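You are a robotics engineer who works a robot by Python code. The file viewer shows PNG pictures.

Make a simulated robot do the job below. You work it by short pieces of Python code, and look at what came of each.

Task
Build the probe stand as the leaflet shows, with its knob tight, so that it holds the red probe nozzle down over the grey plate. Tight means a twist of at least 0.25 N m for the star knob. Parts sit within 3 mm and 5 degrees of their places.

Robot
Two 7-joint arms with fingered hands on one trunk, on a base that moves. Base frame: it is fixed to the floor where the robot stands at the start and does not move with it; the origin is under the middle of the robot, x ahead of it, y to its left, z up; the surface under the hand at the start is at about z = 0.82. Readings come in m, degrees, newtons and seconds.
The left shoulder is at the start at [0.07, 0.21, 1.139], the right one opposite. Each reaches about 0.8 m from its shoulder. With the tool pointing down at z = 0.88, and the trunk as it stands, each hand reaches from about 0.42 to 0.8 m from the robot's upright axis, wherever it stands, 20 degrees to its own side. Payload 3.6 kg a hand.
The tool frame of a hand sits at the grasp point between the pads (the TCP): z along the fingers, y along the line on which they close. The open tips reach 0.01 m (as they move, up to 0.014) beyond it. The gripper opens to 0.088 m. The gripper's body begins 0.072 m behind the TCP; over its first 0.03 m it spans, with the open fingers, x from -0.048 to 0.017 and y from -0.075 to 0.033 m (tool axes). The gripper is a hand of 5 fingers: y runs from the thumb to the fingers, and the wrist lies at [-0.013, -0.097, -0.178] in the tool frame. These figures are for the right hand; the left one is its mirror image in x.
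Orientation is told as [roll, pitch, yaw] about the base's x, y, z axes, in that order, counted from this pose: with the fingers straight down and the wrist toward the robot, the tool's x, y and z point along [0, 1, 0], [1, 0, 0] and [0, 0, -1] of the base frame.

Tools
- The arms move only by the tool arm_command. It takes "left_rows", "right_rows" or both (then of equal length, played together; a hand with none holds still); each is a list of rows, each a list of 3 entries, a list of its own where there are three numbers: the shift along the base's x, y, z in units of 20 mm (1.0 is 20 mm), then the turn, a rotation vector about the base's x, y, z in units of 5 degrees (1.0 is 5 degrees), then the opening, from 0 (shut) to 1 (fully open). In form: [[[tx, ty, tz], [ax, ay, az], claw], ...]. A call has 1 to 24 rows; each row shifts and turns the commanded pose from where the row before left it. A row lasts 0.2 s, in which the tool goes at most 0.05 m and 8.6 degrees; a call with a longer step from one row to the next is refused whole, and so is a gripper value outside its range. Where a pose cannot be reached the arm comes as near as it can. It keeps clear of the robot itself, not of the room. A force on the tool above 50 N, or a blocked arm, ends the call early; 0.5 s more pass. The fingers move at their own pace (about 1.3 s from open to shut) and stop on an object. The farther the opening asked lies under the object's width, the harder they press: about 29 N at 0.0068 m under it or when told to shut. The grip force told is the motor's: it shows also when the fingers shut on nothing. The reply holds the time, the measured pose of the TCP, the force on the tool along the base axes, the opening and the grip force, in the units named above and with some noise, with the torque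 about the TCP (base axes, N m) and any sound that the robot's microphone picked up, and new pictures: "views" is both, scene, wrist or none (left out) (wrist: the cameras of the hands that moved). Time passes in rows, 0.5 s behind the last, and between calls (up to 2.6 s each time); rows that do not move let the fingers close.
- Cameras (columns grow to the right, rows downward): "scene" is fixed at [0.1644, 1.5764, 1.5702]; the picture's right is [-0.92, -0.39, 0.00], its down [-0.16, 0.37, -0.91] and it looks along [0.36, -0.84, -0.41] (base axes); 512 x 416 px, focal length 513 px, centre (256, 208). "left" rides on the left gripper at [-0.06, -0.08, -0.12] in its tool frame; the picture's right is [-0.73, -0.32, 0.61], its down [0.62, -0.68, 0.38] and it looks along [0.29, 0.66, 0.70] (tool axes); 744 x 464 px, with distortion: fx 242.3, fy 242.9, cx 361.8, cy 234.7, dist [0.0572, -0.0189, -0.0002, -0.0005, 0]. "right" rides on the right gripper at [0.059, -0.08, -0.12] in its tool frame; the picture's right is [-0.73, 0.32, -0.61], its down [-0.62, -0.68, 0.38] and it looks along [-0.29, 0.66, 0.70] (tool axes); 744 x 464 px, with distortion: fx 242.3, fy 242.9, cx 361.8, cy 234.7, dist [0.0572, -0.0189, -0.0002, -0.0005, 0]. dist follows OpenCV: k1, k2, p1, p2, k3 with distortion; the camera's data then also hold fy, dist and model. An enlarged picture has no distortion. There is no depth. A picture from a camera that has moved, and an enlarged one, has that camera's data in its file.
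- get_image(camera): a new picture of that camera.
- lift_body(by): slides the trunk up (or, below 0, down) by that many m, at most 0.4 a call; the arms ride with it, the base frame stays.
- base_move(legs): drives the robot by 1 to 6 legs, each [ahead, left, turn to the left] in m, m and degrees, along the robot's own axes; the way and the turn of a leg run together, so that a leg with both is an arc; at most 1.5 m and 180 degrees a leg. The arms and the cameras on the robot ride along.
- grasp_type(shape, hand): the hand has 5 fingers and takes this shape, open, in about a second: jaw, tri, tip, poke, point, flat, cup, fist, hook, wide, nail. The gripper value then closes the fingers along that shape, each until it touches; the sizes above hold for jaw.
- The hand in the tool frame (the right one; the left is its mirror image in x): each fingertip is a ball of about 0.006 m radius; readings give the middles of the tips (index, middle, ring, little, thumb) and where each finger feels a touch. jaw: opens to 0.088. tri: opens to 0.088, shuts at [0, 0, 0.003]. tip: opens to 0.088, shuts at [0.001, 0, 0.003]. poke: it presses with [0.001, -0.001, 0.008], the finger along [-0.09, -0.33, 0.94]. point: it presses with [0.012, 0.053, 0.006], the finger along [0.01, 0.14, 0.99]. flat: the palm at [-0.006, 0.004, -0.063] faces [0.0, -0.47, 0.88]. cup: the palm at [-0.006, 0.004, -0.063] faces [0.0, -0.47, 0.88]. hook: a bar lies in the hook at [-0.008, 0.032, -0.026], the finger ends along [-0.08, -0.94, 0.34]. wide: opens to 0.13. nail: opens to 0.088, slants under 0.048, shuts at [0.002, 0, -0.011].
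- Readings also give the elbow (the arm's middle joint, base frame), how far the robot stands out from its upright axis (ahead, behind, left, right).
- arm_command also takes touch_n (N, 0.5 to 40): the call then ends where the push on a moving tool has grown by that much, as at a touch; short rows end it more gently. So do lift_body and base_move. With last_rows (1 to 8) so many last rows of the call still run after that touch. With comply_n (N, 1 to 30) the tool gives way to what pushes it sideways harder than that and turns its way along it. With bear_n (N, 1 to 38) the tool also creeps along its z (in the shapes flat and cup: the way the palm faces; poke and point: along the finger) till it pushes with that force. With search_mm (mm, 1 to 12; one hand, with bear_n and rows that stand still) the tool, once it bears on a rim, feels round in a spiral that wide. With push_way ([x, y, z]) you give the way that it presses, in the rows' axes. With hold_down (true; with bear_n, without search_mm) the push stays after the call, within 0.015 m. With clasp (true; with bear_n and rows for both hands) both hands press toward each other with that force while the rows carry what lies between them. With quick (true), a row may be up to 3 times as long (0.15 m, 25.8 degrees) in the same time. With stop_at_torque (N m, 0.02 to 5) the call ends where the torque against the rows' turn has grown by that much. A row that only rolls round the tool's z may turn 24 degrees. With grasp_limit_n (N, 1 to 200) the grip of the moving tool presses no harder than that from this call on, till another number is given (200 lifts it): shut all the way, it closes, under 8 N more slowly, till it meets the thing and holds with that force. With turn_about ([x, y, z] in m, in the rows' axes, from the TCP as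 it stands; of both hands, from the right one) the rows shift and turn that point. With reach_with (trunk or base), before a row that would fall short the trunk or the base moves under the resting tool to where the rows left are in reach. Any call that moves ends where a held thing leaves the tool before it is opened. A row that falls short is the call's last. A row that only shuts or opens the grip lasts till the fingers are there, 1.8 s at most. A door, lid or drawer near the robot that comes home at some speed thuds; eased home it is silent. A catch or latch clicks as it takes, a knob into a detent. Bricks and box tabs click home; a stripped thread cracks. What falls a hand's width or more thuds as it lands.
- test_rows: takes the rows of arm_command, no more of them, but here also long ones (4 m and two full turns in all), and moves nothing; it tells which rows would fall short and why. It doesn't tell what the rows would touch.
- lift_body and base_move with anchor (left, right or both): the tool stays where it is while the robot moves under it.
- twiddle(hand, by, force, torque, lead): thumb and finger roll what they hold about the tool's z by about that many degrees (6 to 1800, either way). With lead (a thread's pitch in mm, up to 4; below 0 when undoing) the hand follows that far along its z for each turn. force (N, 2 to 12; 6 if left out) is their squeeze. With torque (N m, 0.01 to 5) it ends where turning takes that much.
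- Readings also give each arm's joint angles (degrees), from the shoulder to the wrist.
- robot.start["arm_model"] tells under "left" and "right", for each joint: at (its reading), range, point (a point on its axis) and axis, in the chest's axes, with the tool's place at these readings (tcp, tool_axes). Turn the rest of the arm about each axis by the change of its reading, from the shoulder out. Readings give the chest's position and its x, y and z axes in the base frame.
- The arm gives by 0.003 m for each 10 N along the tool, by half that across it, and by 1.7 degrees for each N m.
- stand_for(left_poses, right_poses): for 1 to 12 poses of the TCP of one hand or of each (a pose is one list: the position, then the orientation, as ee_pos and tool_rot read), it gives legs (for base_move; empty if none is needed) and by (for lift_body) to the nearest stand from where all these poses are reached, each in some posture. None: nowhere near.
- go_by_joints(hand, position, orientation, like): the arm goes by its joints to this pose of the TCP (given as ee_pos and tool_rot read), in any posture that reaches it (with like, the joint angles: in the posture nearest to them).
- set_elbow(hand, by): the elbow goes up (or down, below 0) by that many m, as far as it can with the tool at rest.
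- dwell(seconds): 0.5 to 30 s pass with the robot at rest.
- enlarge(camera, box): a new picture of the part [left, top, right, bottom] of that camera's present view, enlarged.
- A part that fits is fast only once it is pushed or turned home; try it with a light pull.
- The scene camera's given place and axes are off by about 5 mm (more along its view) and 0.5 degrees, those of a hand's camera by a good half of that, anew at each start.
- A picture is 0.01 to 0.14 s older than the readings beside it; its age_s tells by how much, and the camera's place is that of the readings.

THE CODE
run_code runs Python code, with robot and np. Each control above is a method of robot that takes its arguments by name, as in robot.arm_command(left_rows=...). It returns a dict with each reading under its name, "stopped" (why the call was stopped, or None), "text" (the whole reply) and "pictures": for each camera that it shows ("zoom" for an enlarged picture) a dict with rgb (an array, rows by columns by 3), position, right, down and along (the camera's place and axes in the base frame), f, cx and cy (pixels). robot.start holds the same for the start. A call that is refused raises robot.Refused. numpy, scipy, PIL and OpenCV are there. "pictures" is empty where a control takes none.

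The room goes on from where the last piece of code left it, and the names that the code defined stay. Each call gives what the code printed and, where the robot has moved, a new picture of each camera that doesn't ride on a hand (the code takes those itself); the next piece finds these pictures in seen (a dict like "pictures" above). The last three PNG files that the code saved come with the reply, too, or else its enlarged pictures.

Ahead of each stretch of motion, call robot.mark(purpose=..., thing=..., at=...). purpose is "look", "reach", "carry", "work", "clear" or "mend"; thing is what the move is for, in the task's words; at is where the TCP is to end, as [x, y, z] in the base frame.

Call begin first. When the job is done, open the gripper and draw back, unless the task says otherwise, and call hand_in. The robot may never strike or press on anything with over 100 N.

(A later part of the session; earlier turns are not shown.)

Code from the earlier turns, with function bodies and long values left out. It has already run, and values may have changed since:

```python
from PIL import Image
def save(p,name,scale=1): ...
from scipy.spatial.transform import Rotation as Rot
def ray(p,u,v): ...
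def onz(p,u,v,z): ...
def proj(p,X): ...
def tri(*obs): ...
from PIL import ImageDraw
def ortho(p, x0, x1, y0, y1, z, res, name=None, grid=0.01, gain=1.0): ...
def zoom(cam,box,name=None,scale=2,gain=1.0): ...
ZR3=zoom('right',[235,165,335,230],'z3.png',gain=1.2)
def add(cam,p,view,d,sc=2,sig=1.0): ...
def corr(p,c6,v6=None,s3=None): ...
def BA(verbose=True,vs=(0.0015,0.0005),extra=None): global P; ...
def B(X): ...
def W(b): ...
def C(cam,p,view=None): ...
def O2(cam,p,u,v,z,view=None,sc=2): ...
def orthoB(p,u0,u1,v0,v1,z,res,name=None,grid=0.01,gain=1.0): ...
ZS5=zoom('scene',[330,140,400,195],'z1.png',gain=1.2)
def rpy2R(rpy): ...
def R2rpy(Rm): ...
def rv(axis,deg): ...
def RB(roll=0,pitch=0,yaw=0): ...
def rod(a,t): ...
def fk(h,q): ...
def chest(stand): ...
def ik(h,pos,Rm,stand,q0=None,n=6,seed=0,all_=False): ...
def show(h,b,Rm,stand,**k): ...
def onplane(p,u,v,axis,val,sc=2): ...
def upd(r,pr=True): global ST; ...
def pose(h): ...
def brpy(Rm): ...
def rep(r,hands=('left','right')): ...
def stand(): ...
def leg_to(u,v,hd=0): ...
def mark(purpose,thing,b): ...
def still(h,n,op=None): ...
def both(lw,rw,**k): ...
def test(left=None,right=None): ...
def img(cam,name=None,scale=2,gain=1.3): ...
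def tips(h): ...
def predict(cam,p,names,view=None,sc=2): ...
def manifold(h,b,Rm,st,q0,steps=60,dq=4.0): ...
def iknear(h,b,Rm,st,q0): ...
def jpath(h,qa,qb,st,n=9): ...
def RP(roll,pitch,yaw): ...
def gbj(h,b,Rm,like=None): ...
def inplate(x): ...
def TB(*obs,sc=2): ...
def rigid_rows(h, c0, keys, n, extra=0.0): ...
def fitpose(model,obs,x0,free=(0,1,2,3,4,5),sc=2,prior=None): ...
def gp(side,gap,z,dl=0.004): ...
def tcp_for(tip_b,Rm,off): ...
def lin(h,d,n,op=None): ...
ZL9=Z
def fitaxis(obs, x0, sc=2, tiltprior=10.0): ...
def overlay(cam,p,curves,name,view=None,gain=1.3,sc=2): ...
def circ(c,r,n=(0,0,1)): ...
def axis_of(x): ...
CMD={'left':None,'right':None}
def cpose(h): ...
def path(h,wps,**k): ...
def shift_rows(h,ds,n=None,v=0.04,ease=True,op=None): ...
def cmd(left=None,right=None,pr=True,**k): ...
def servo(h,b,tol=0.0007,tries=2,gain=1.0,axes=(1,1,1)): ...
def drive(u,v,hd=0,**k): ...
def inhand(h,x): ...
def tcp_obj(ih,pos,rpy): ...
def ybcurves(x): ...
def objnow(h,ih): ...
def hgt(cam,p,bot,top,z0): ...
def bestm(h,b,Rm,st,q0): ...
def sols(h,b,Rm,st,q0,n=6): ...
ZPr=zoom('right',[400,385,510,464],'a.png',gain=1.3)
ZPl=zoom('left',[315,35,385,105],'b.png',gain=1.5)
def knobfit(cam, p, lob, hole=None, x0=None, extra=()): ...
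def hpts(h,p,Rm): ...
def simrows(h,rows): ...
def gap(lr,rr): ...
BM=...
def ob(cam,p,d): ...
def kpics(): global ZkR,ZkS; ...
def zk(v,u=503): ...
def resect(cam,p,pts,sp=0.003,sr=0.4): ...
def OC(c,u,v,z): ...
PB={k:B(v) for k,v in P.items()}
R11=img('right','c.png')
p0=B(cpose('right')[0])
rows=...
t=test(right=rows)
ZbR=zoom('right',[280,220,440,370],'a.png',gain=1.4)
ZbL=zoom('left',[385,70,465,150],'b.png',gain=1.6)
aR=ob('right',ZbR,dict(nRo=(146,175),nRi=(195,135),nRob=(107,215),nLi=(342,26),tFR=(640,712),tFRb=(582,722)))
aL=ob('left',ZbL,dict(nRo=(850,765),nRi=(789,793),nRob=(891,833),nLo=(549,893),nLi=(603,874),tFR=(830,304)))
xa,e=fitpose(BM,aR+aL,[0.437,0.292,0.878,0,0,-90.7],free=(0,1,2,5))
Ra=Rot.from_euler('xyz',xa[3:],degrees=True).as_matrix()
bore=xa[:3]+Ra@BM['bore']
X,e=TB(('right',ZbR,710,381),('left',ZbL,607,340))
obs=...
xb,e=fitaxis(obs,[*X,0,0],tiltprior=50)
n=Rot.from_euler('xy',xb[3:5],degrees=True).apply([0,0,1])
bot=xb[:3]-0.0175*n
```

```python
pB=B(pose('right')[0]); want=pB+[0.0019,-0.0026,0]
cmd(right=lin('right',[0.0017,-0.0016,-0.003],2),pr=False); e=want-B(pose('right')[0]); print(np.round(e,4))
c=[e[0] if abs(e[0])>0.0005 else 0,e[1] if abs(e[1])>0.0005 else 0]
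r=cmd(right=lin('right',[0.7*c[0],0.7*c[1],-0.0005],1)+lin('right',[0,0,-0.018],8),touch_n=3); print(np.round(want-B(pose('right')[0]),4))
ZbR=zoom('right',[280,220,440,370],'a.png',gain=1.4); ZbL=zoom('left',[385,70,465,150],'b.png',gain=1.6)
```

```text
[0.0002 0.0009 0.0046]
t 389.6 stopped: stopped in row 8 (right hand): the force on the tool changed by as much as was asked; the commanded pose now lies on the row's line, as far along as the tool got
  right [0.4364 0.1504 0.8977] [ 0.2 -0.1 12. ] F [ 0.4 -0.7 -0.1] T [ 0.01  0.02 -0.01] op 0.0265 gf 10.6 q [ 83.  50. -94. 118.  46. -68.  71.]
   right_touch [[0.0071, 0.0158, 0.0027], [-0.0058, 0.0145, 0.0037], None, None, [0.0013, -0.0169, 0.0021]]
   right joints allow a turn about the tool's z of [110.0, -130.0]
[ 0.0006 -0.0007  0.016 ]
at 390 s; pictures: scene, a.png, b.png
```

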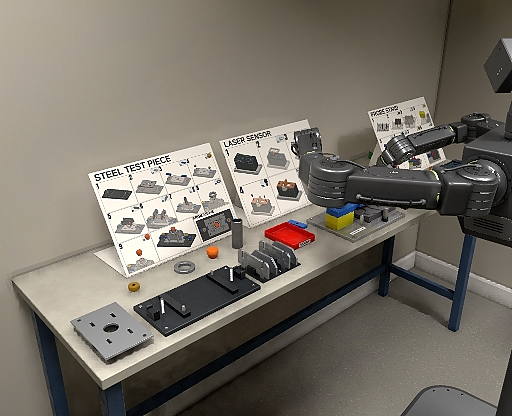

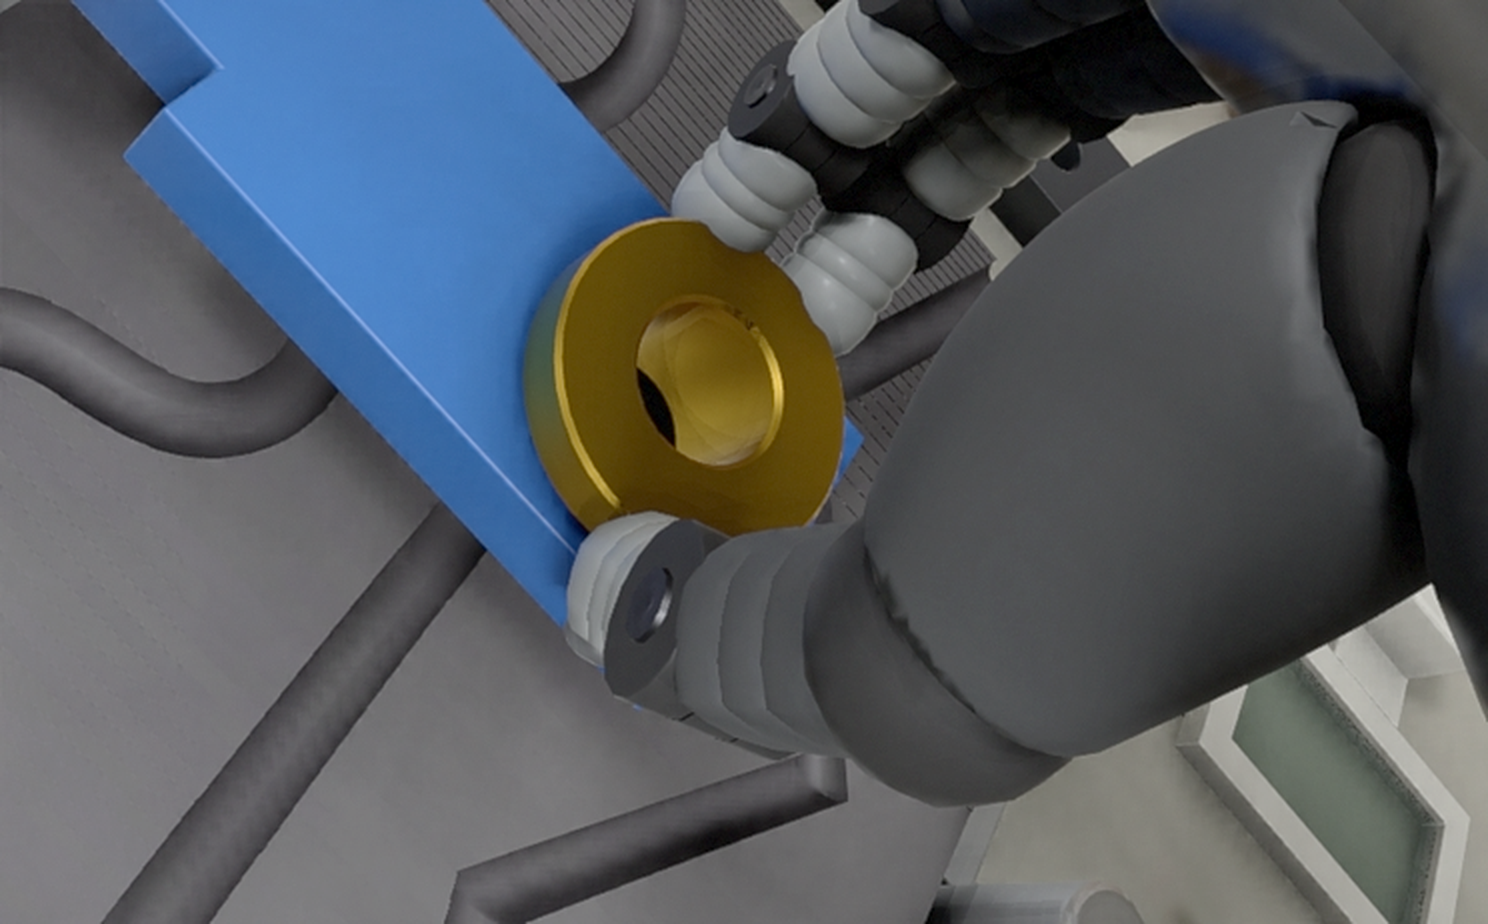

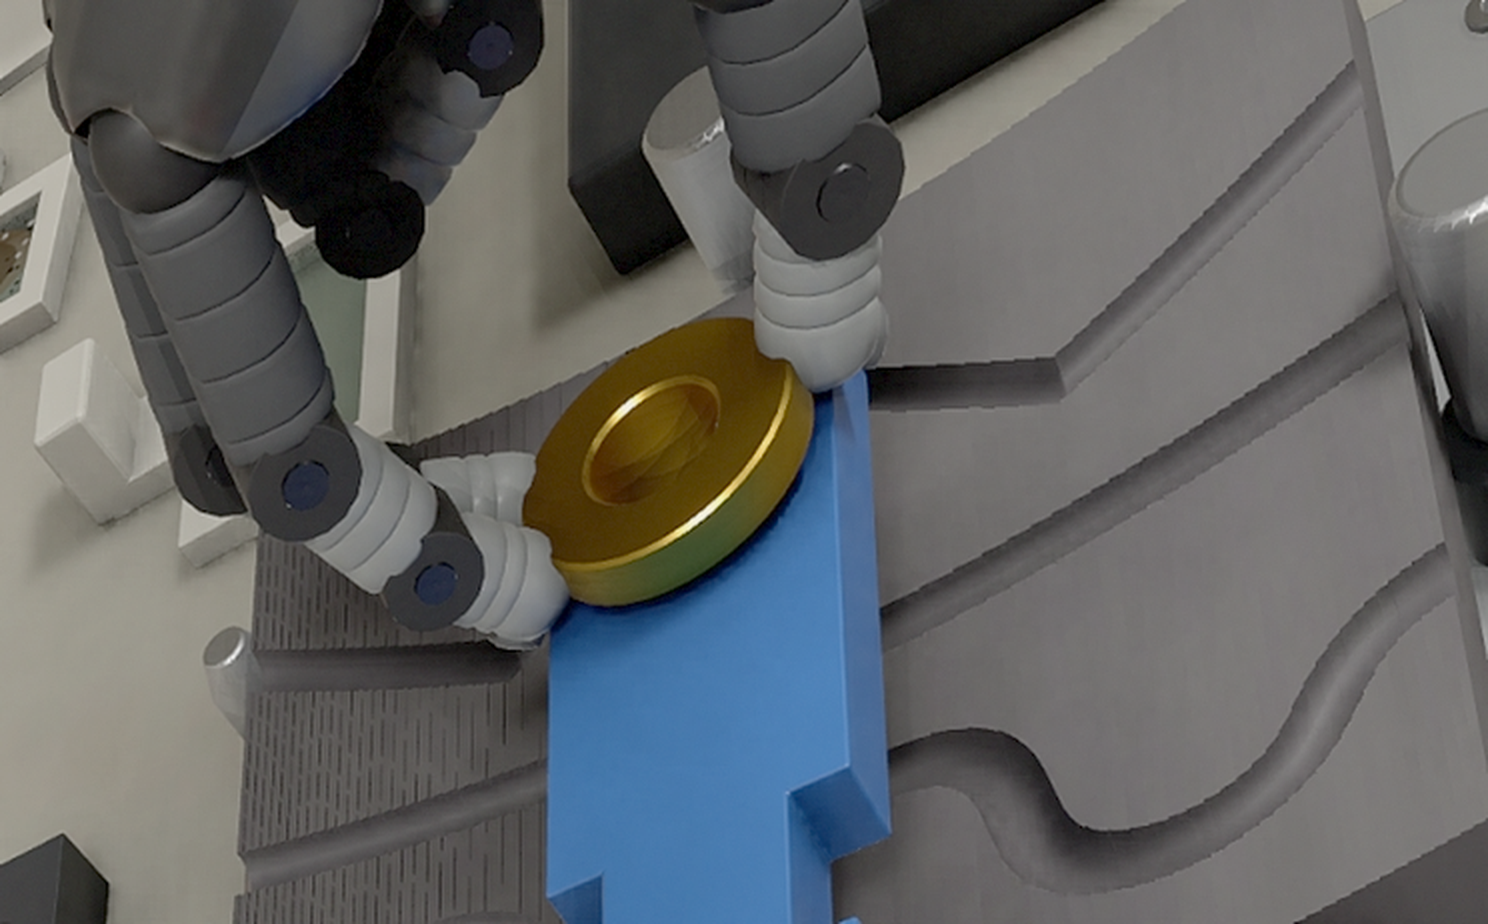

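```python
mark('clear','brass bush',[0.436,0.15,0.93])
CMD['right']=None
cmd(right=still('right',1,0.52)+lin('right',[0,0,0.03],2,0.52))
ZbR=zoom('right',[260,220,440,390],'a.png',gain=1.4); ZbL=zoom('left',[385,70,465,150],'b.png',gain=1.6)
ZPl2=zoom('left',[285,105,355,170],'c.png',gain=1.6)
```

```text
t 391.8 stopped: None
  right [0.4388 0.149  0.9283] [ 0.2 -0.1 12. ] F [-0.8  0.5 -0.1] T [ 0.01 -0.01  0.02] op 0.0455 gf 0.1 q [ 86.  51. -92. 118.  51. -71.  69.]
   right joints allow a turn about the tool's z of [100.0, -130.0]
   lag mm right [ 2.4 -1.4  0.6]
at 392 s; pictures: scene, a.png, b.png, c.png
```

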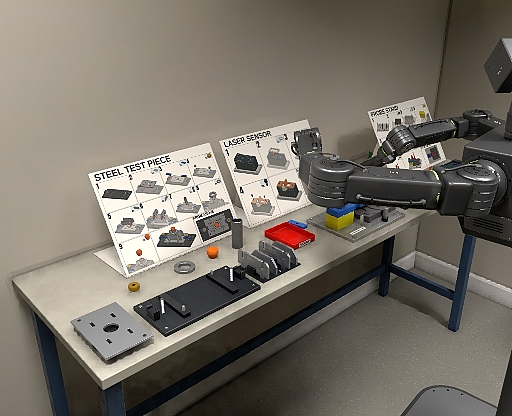

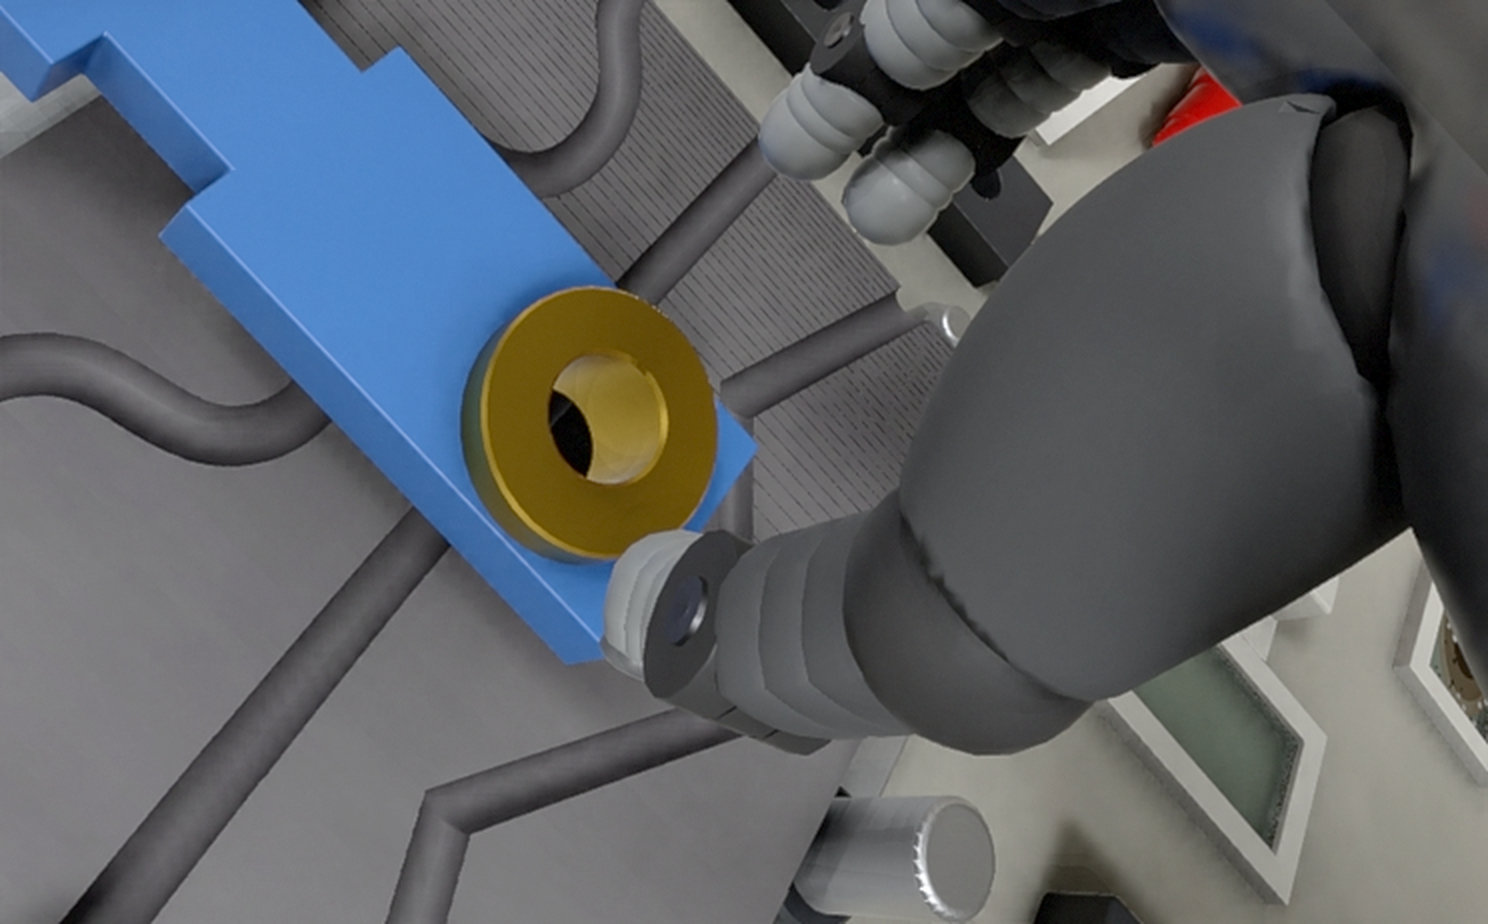

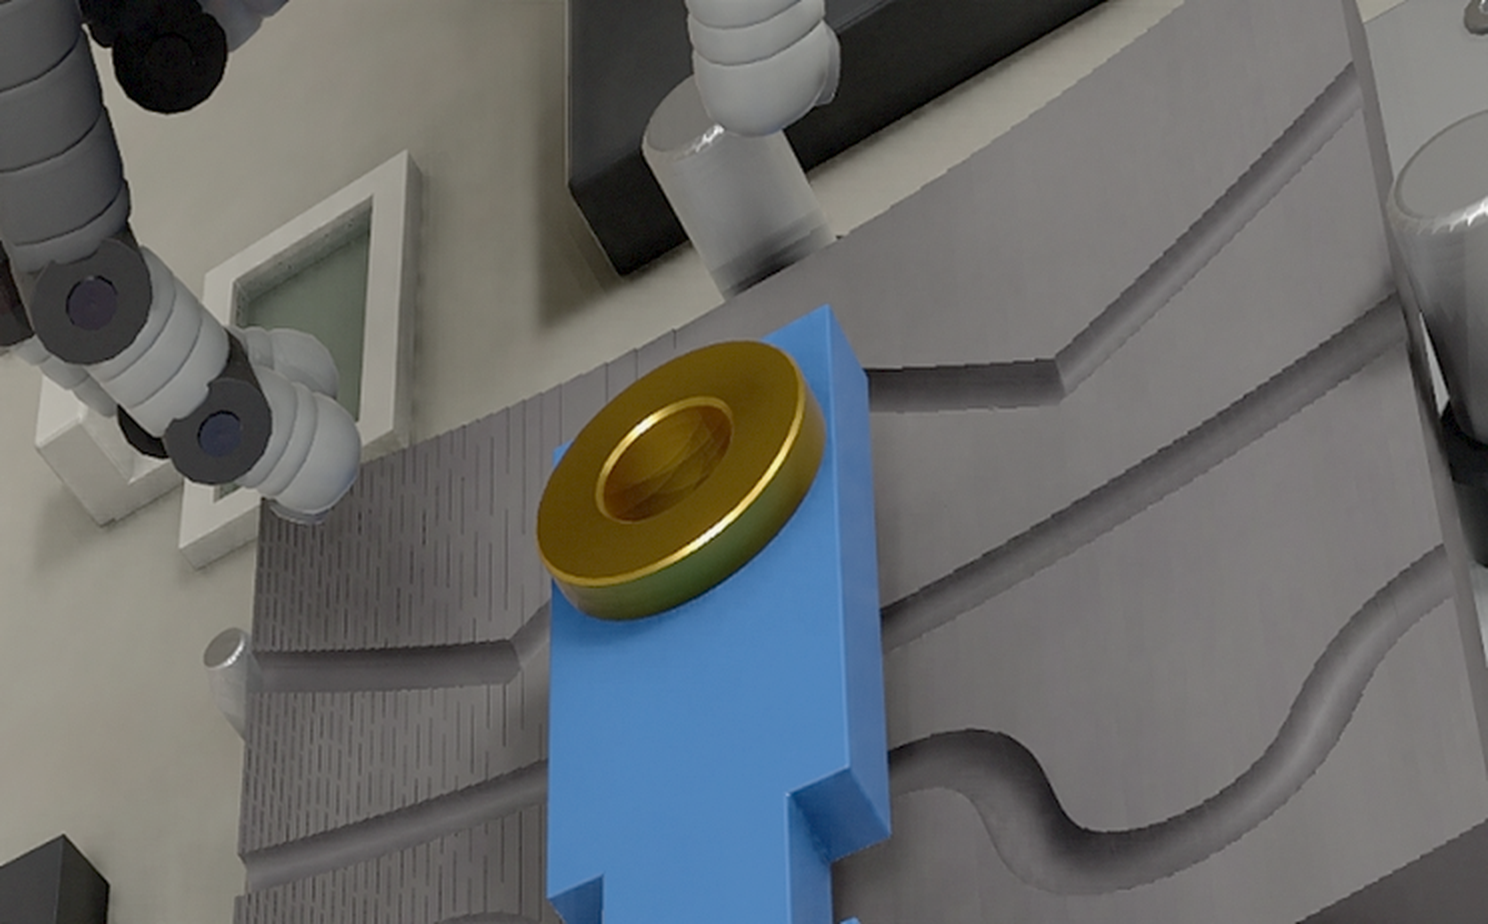

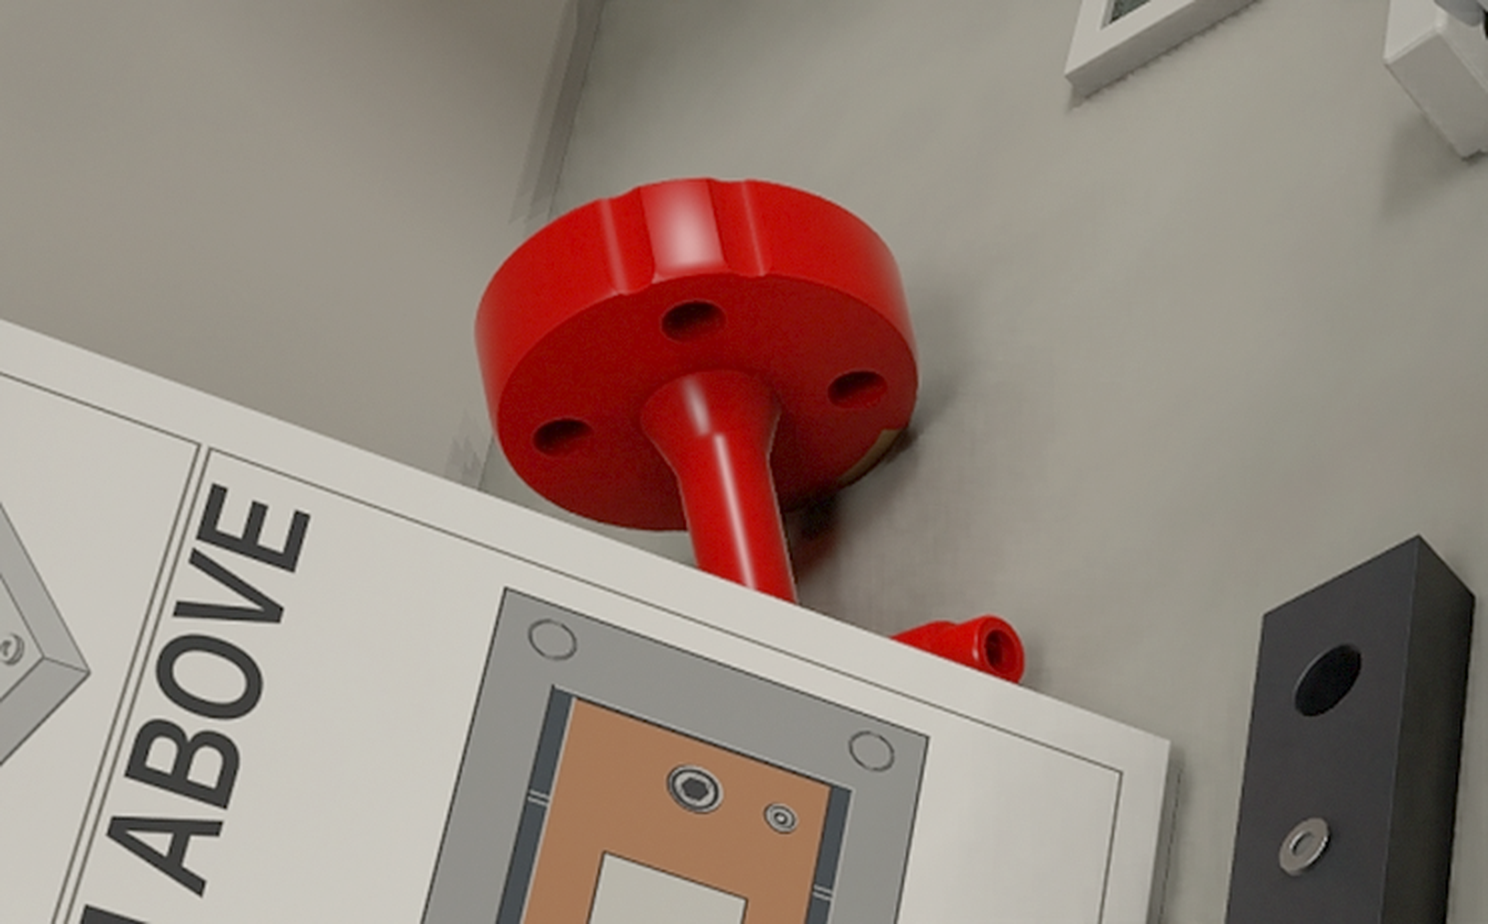

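```python
print('bush',TB(('right',ZbR,609,418),('left',ZbL,664,458)))
Q={}
Q['nozzle'],e=TB(('right',ZPr,280,415),('left',ZPl,917,775),('left',ZPl2,999,651),('right',R11,800,252)); print('nozzle',Q['nozzle'],e)
Q['htop'],e=TB(('right',ZPr,866,834),('left',ZPl,727,398),('left',ZPl2,693,321)); print('htop',Q['htop'],e)
Q['htail'],e=TB(('right',ZPr,950,706),('left',ZPl,578,488),('left',ZPl2,561,436)); print('htail',Q['htail'],e)
Q['hnoz'],e=TB(('left',ZPl,858,527),('left',ZPl2,857,389)); print('hnoz',Q['hnoz'],e)
print('tail on z',[np.round(O2('right',ZPr,910,312,z),4) for z in(0.830,0.835,0.84)],PB['tail'])
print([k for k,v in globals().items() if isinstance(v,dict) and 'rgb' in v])
```

```text
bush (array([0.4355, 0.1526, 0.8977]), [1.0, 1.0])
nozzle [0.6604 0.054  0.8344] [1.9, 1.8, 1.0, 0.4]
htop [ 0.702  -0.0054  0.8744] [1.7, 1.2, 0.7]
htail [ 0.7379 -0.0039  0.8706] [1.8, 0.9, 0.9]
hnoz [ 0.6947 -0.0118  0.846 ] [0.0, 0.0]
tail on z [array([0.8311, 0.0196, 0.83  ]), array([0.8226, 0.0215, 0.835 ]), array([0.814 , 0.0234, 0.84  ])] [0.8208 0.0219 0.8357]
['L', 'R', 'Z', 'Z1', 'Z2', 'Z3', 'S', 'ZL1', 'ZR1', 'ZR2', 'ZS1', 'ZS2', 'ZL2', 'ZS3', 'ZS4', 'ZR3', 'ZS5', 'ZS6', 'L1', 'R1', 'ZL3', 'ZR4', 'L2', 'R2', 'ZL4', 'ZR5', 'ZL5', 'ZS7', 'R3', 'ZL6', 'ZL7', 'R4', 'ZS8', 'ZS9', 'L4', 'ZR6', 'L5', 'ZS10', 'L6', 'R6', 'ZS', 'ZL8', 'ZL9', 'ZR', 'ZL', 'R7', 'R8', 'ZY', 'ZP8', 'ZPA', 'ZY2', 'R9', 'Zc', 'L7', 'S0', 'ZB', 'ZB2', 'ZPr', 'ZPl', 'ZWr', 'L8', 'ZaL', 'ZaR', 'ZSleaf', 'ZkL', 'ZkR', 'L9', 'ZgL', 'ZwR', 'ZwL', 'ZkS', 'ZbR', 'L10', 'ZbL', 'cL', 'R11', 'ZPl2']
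at 392 s; pictures: none, as the robot has not moved
```

```python
names=[k for k,v in globals().items() if isinstance(v,dict) and 'rgb' in v and k not in('cL',)]
out=[]
for k in names:
    a=globals()[k]['rgb'].astype(int); red=((a[...,0]>2.5*a[...,1]+20)&(a[...,0]>2.5*a[...,2]+20)).mean(); gr=((a[...,1]>1.6*a[...,0]+8)&(a[...,1]>1.3*a[...,2]+5)).mean(); out.append((k,round(red,3),round(gr,4)))
print([o for o in out if o[1]>0.004 or o[2]>0.002])
def sheet(ks,name,gain=1.4):
    im=Image.new('RGB',(744*2,464*((len(ks)+1)//2)))
    for i,k in enumerate(ks):
        t=Image.fromarray((255*(globals()[k]['rgb']/255.)**(1/gain)).astype(np.uint8)); t.thumbnail((744,464)); ImageDraw.Draw(t).text((5,5),k,fill=(255,0,255)); im.paste(t,(744*(i%2),464*(i//2)))
    im.save(name)
sheet(['ZP8','ZPA','ZR1','ZR2','ZL1','ZR3'],'a.png'); sheet(['ZR4','ZR5','ZL3','ZL4','ZL5','ZL6'],'b.png'); sheet(['ZL7','ZR6','ZL8','ZL9','Z1','Z2'],'c.png')
```

```text
[('L', np.float64(0.005), np.float64(0.0)), ('R', np.float64(0.01), np.float64(0.0001)), ('Z', np.float64(0.019), np.float64(0.0)), ('Z3', np.float64(0.048), np.float64(0.001)), ('ZR1', np.float64(0.027), np.float64(0.0)), ('ZR3', np.float64(0.152), np.float64(0.0)), ('ZS5', np.float64(0.039), np.float64(0.0057)), ('L1', np.float64(0.007), np.float64(0.0004)), ('ZL3', np.float64(0.02), np.float64(0.0)), ('ZR4', np.float64(0.01), np.float64(0.0)), ('R2', np.float64(0.006), np.float64(0.0)), ('ZL4', np.float64(0.006), np.float64(0.0)), ('ZR5', np.float64(0.015), np.float64(0.0)), ('ZL5', np.float64(0.005), np.float64(0.0)), ('R3', np.float64(0.006), np.float64(0.0003)), ('R4', np.float64(0.005), np.float64(0.0)), ('ZS8', np.float64(0.02), np.float64(0.0)), ('L4', np.float64(0.008), np.float64(0.0)), ('L5', np.float64(0.008), np.float64(0.0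)), ('R6', np.float64(0.012), np.float64(0.0)), ('ZL8', np.float64(0.007), np.float64(0.0)), ('ZL9', np.float64(0.0), np.float64(0.0094)), ('ZL', np.float64(0.013), np.float64(0.0)), ('R7', np.float64(0.012), np.float64(0.0)), ('ZP8', np.float64(0.001), np.float64(0.0271)), ('ZPA', np.float64(0.019), np.float64(0.0)), ('R9', np.float64(0.01), np.float64(0.0)), ('ZPr', np.float64(0.129), np.float64(0.0)), ('ZPl', np.float64(0.081), np.float64(0.0)), ('ZaL', np.float64(0.008), np.float64(0.0013)), ('ZSleaf', np.float64(0.002), np.float64(0.0031)), ('ZkR', np.float64(0.172), np.float64(0.0)), ('L9', np.float64(0.013), np.float64(0.0)), ('ZgL', np.float64(0.0), np.float64(0.055)), ('ZwL', np.float64(0.011), np.float64(0.0)), ('L10', np.float64(0.031), np.float64(0.0002)), ('R11', np.float64(0.007), np.float64(0.0)), ('ZPl2', np.float64(0.092), np.float64(0.0))]
at 392 s; pictures: a.png, b.png, c.png
```

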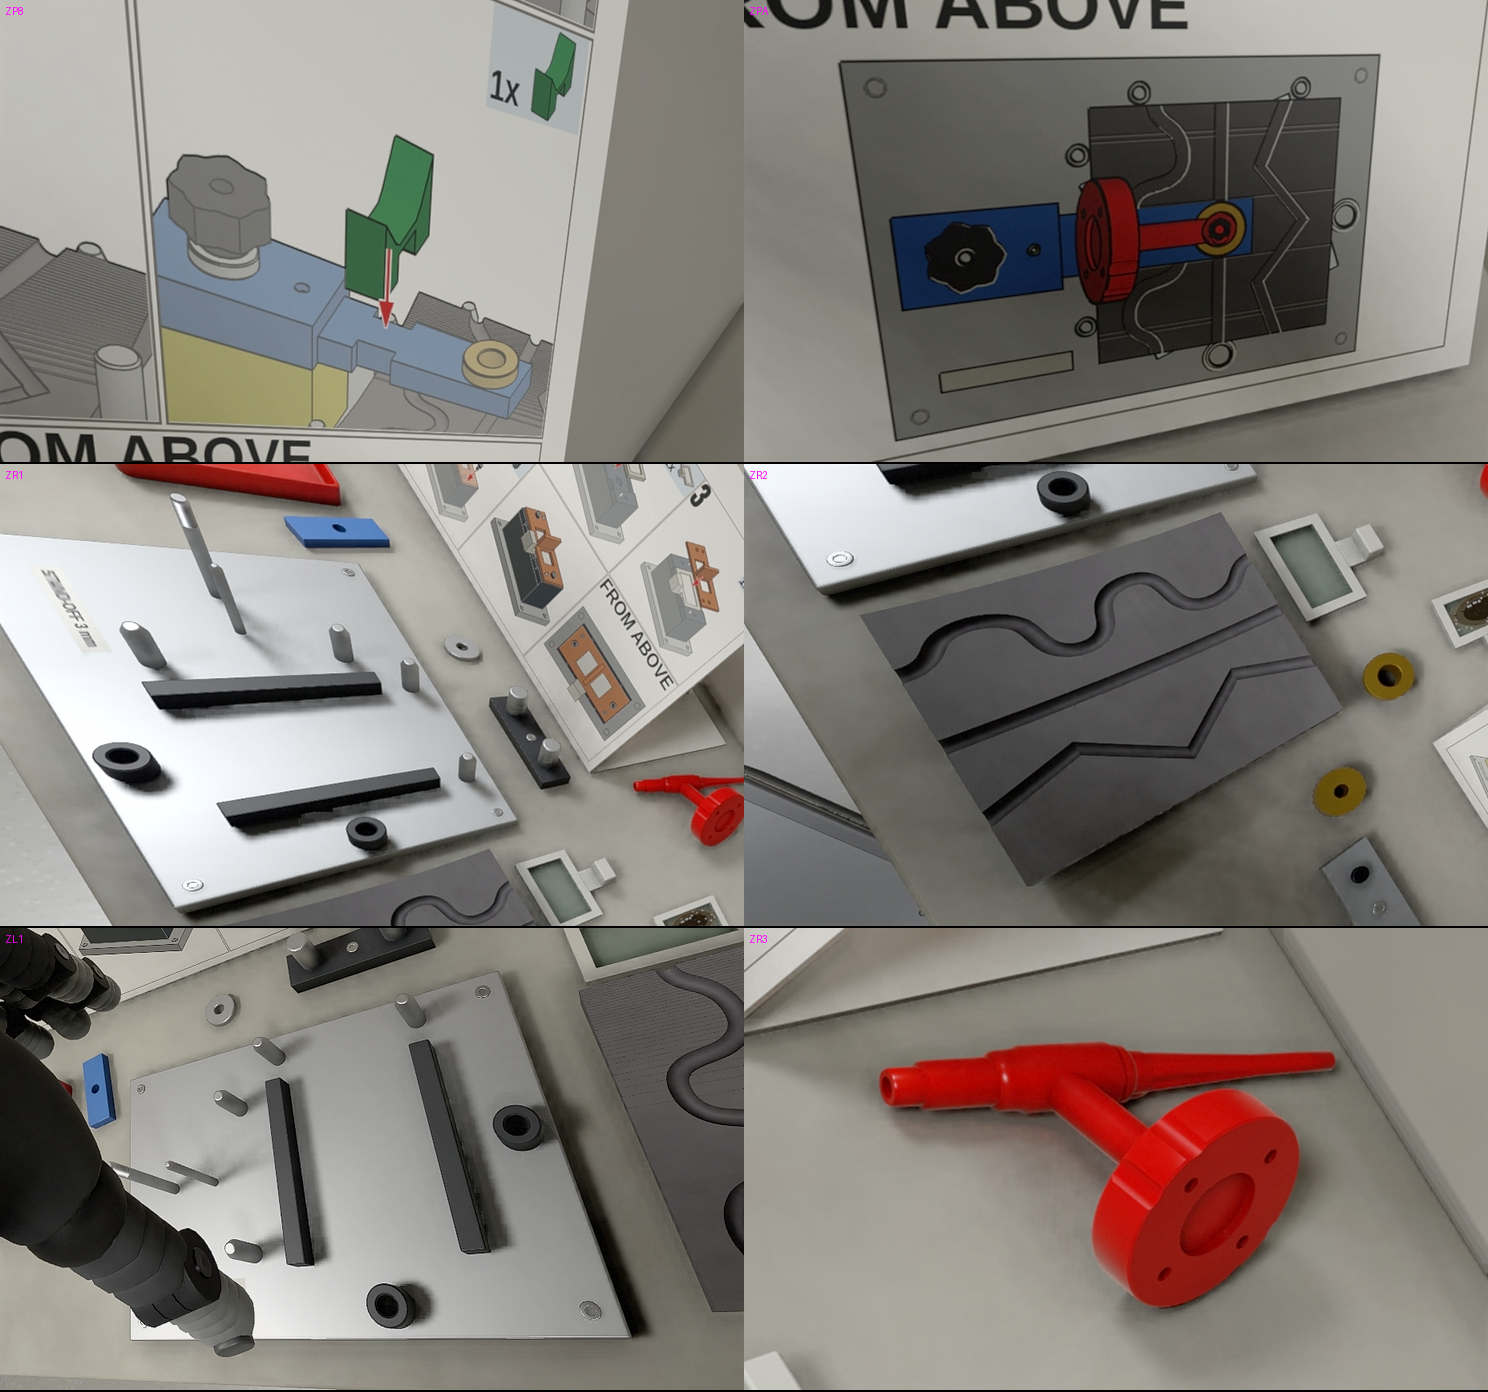

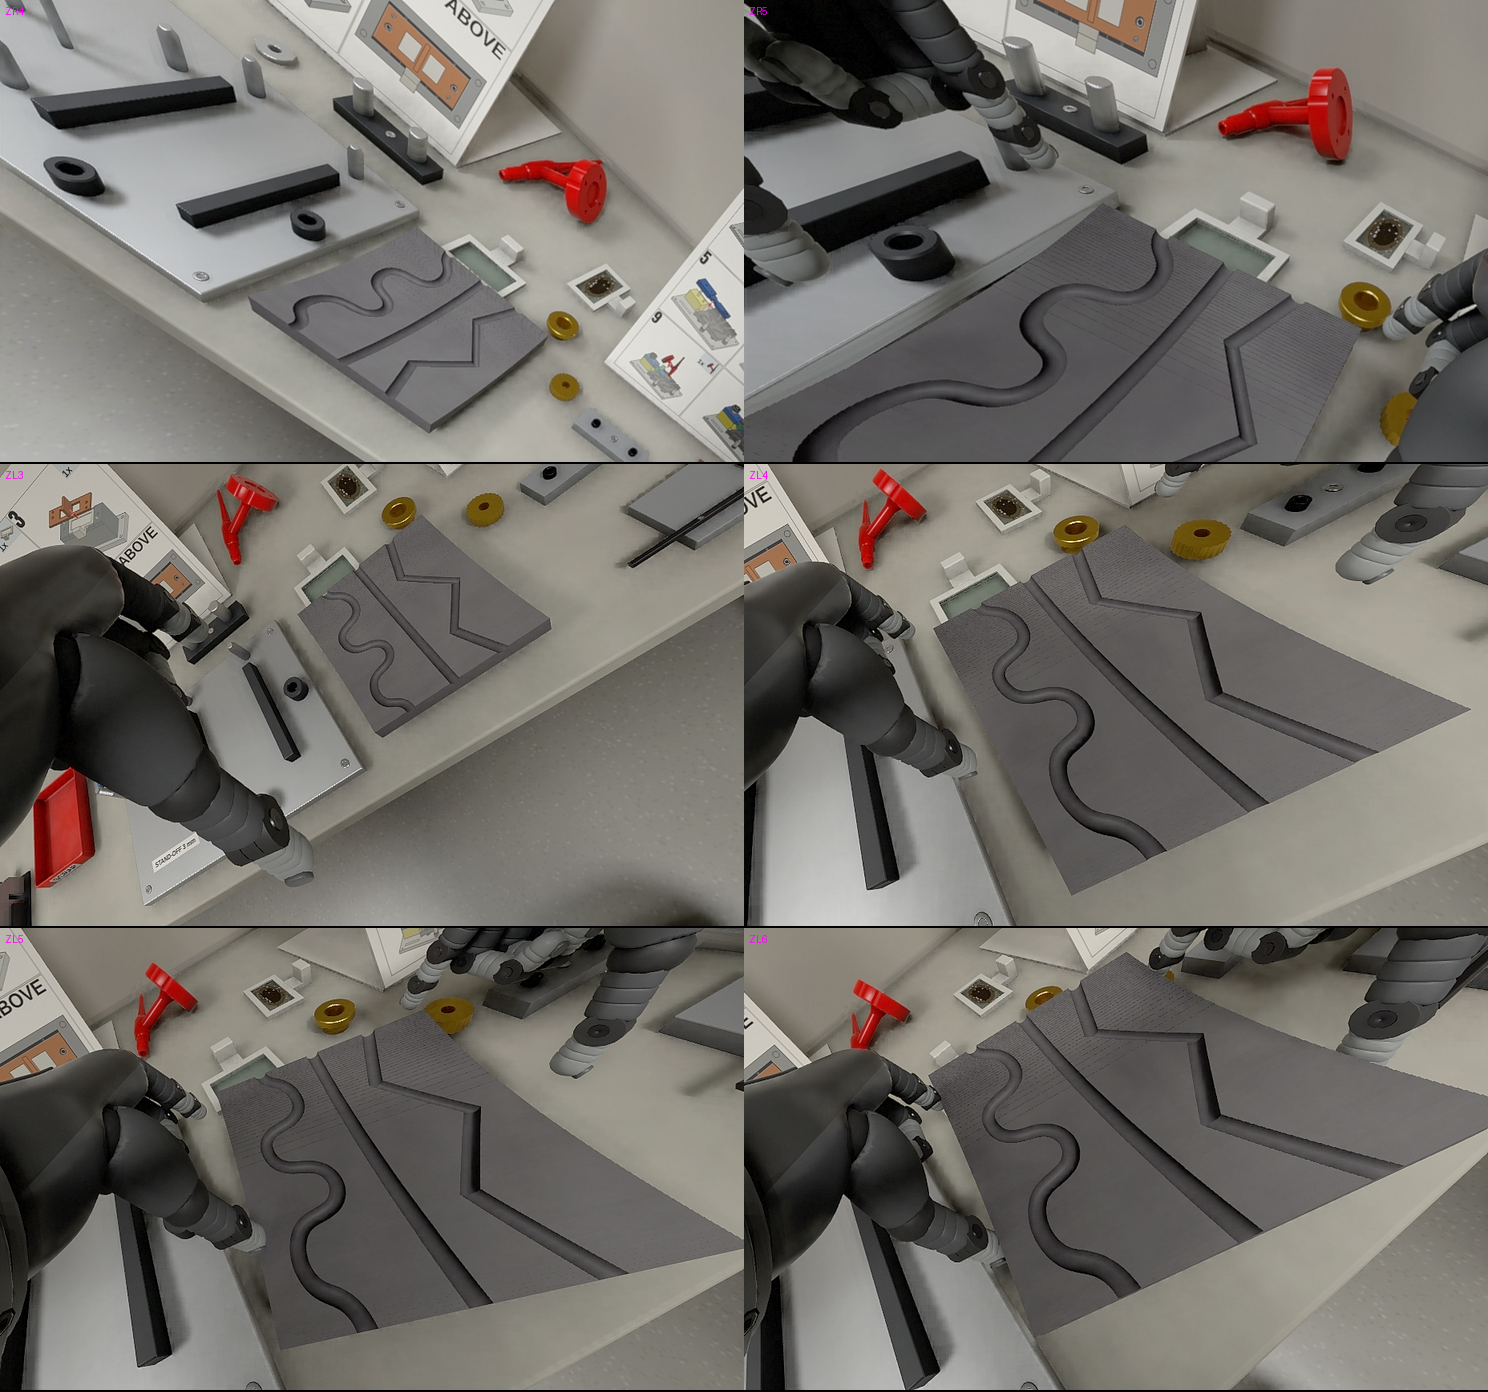

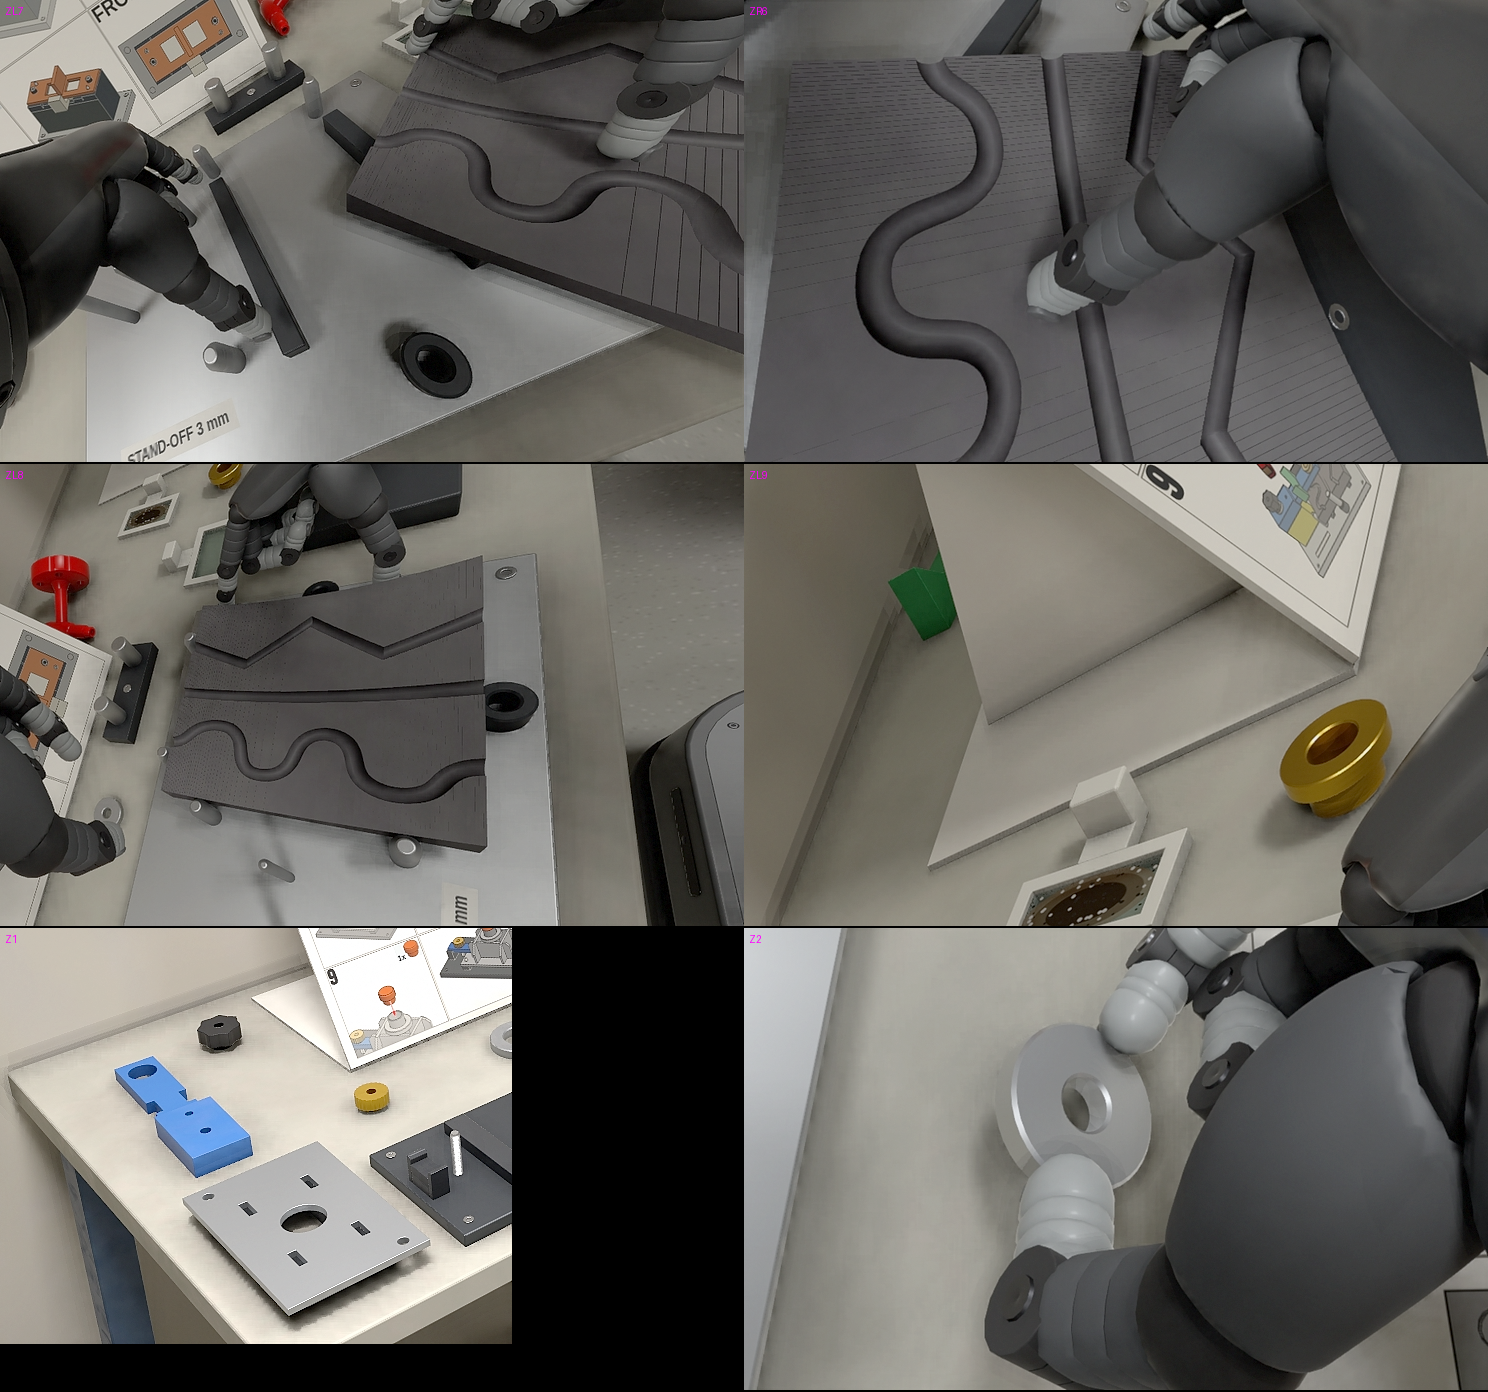

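```python
overlay('right',ZR3,[],'a.png',gain=1.5); overlay('left',ZL9,[],'b.png',gain=1.6); overlay('scene',ZS5,[],'c.png',gain=1.6)
```

```text
at 392 s; pictures: a.png, b.png, c.png
```

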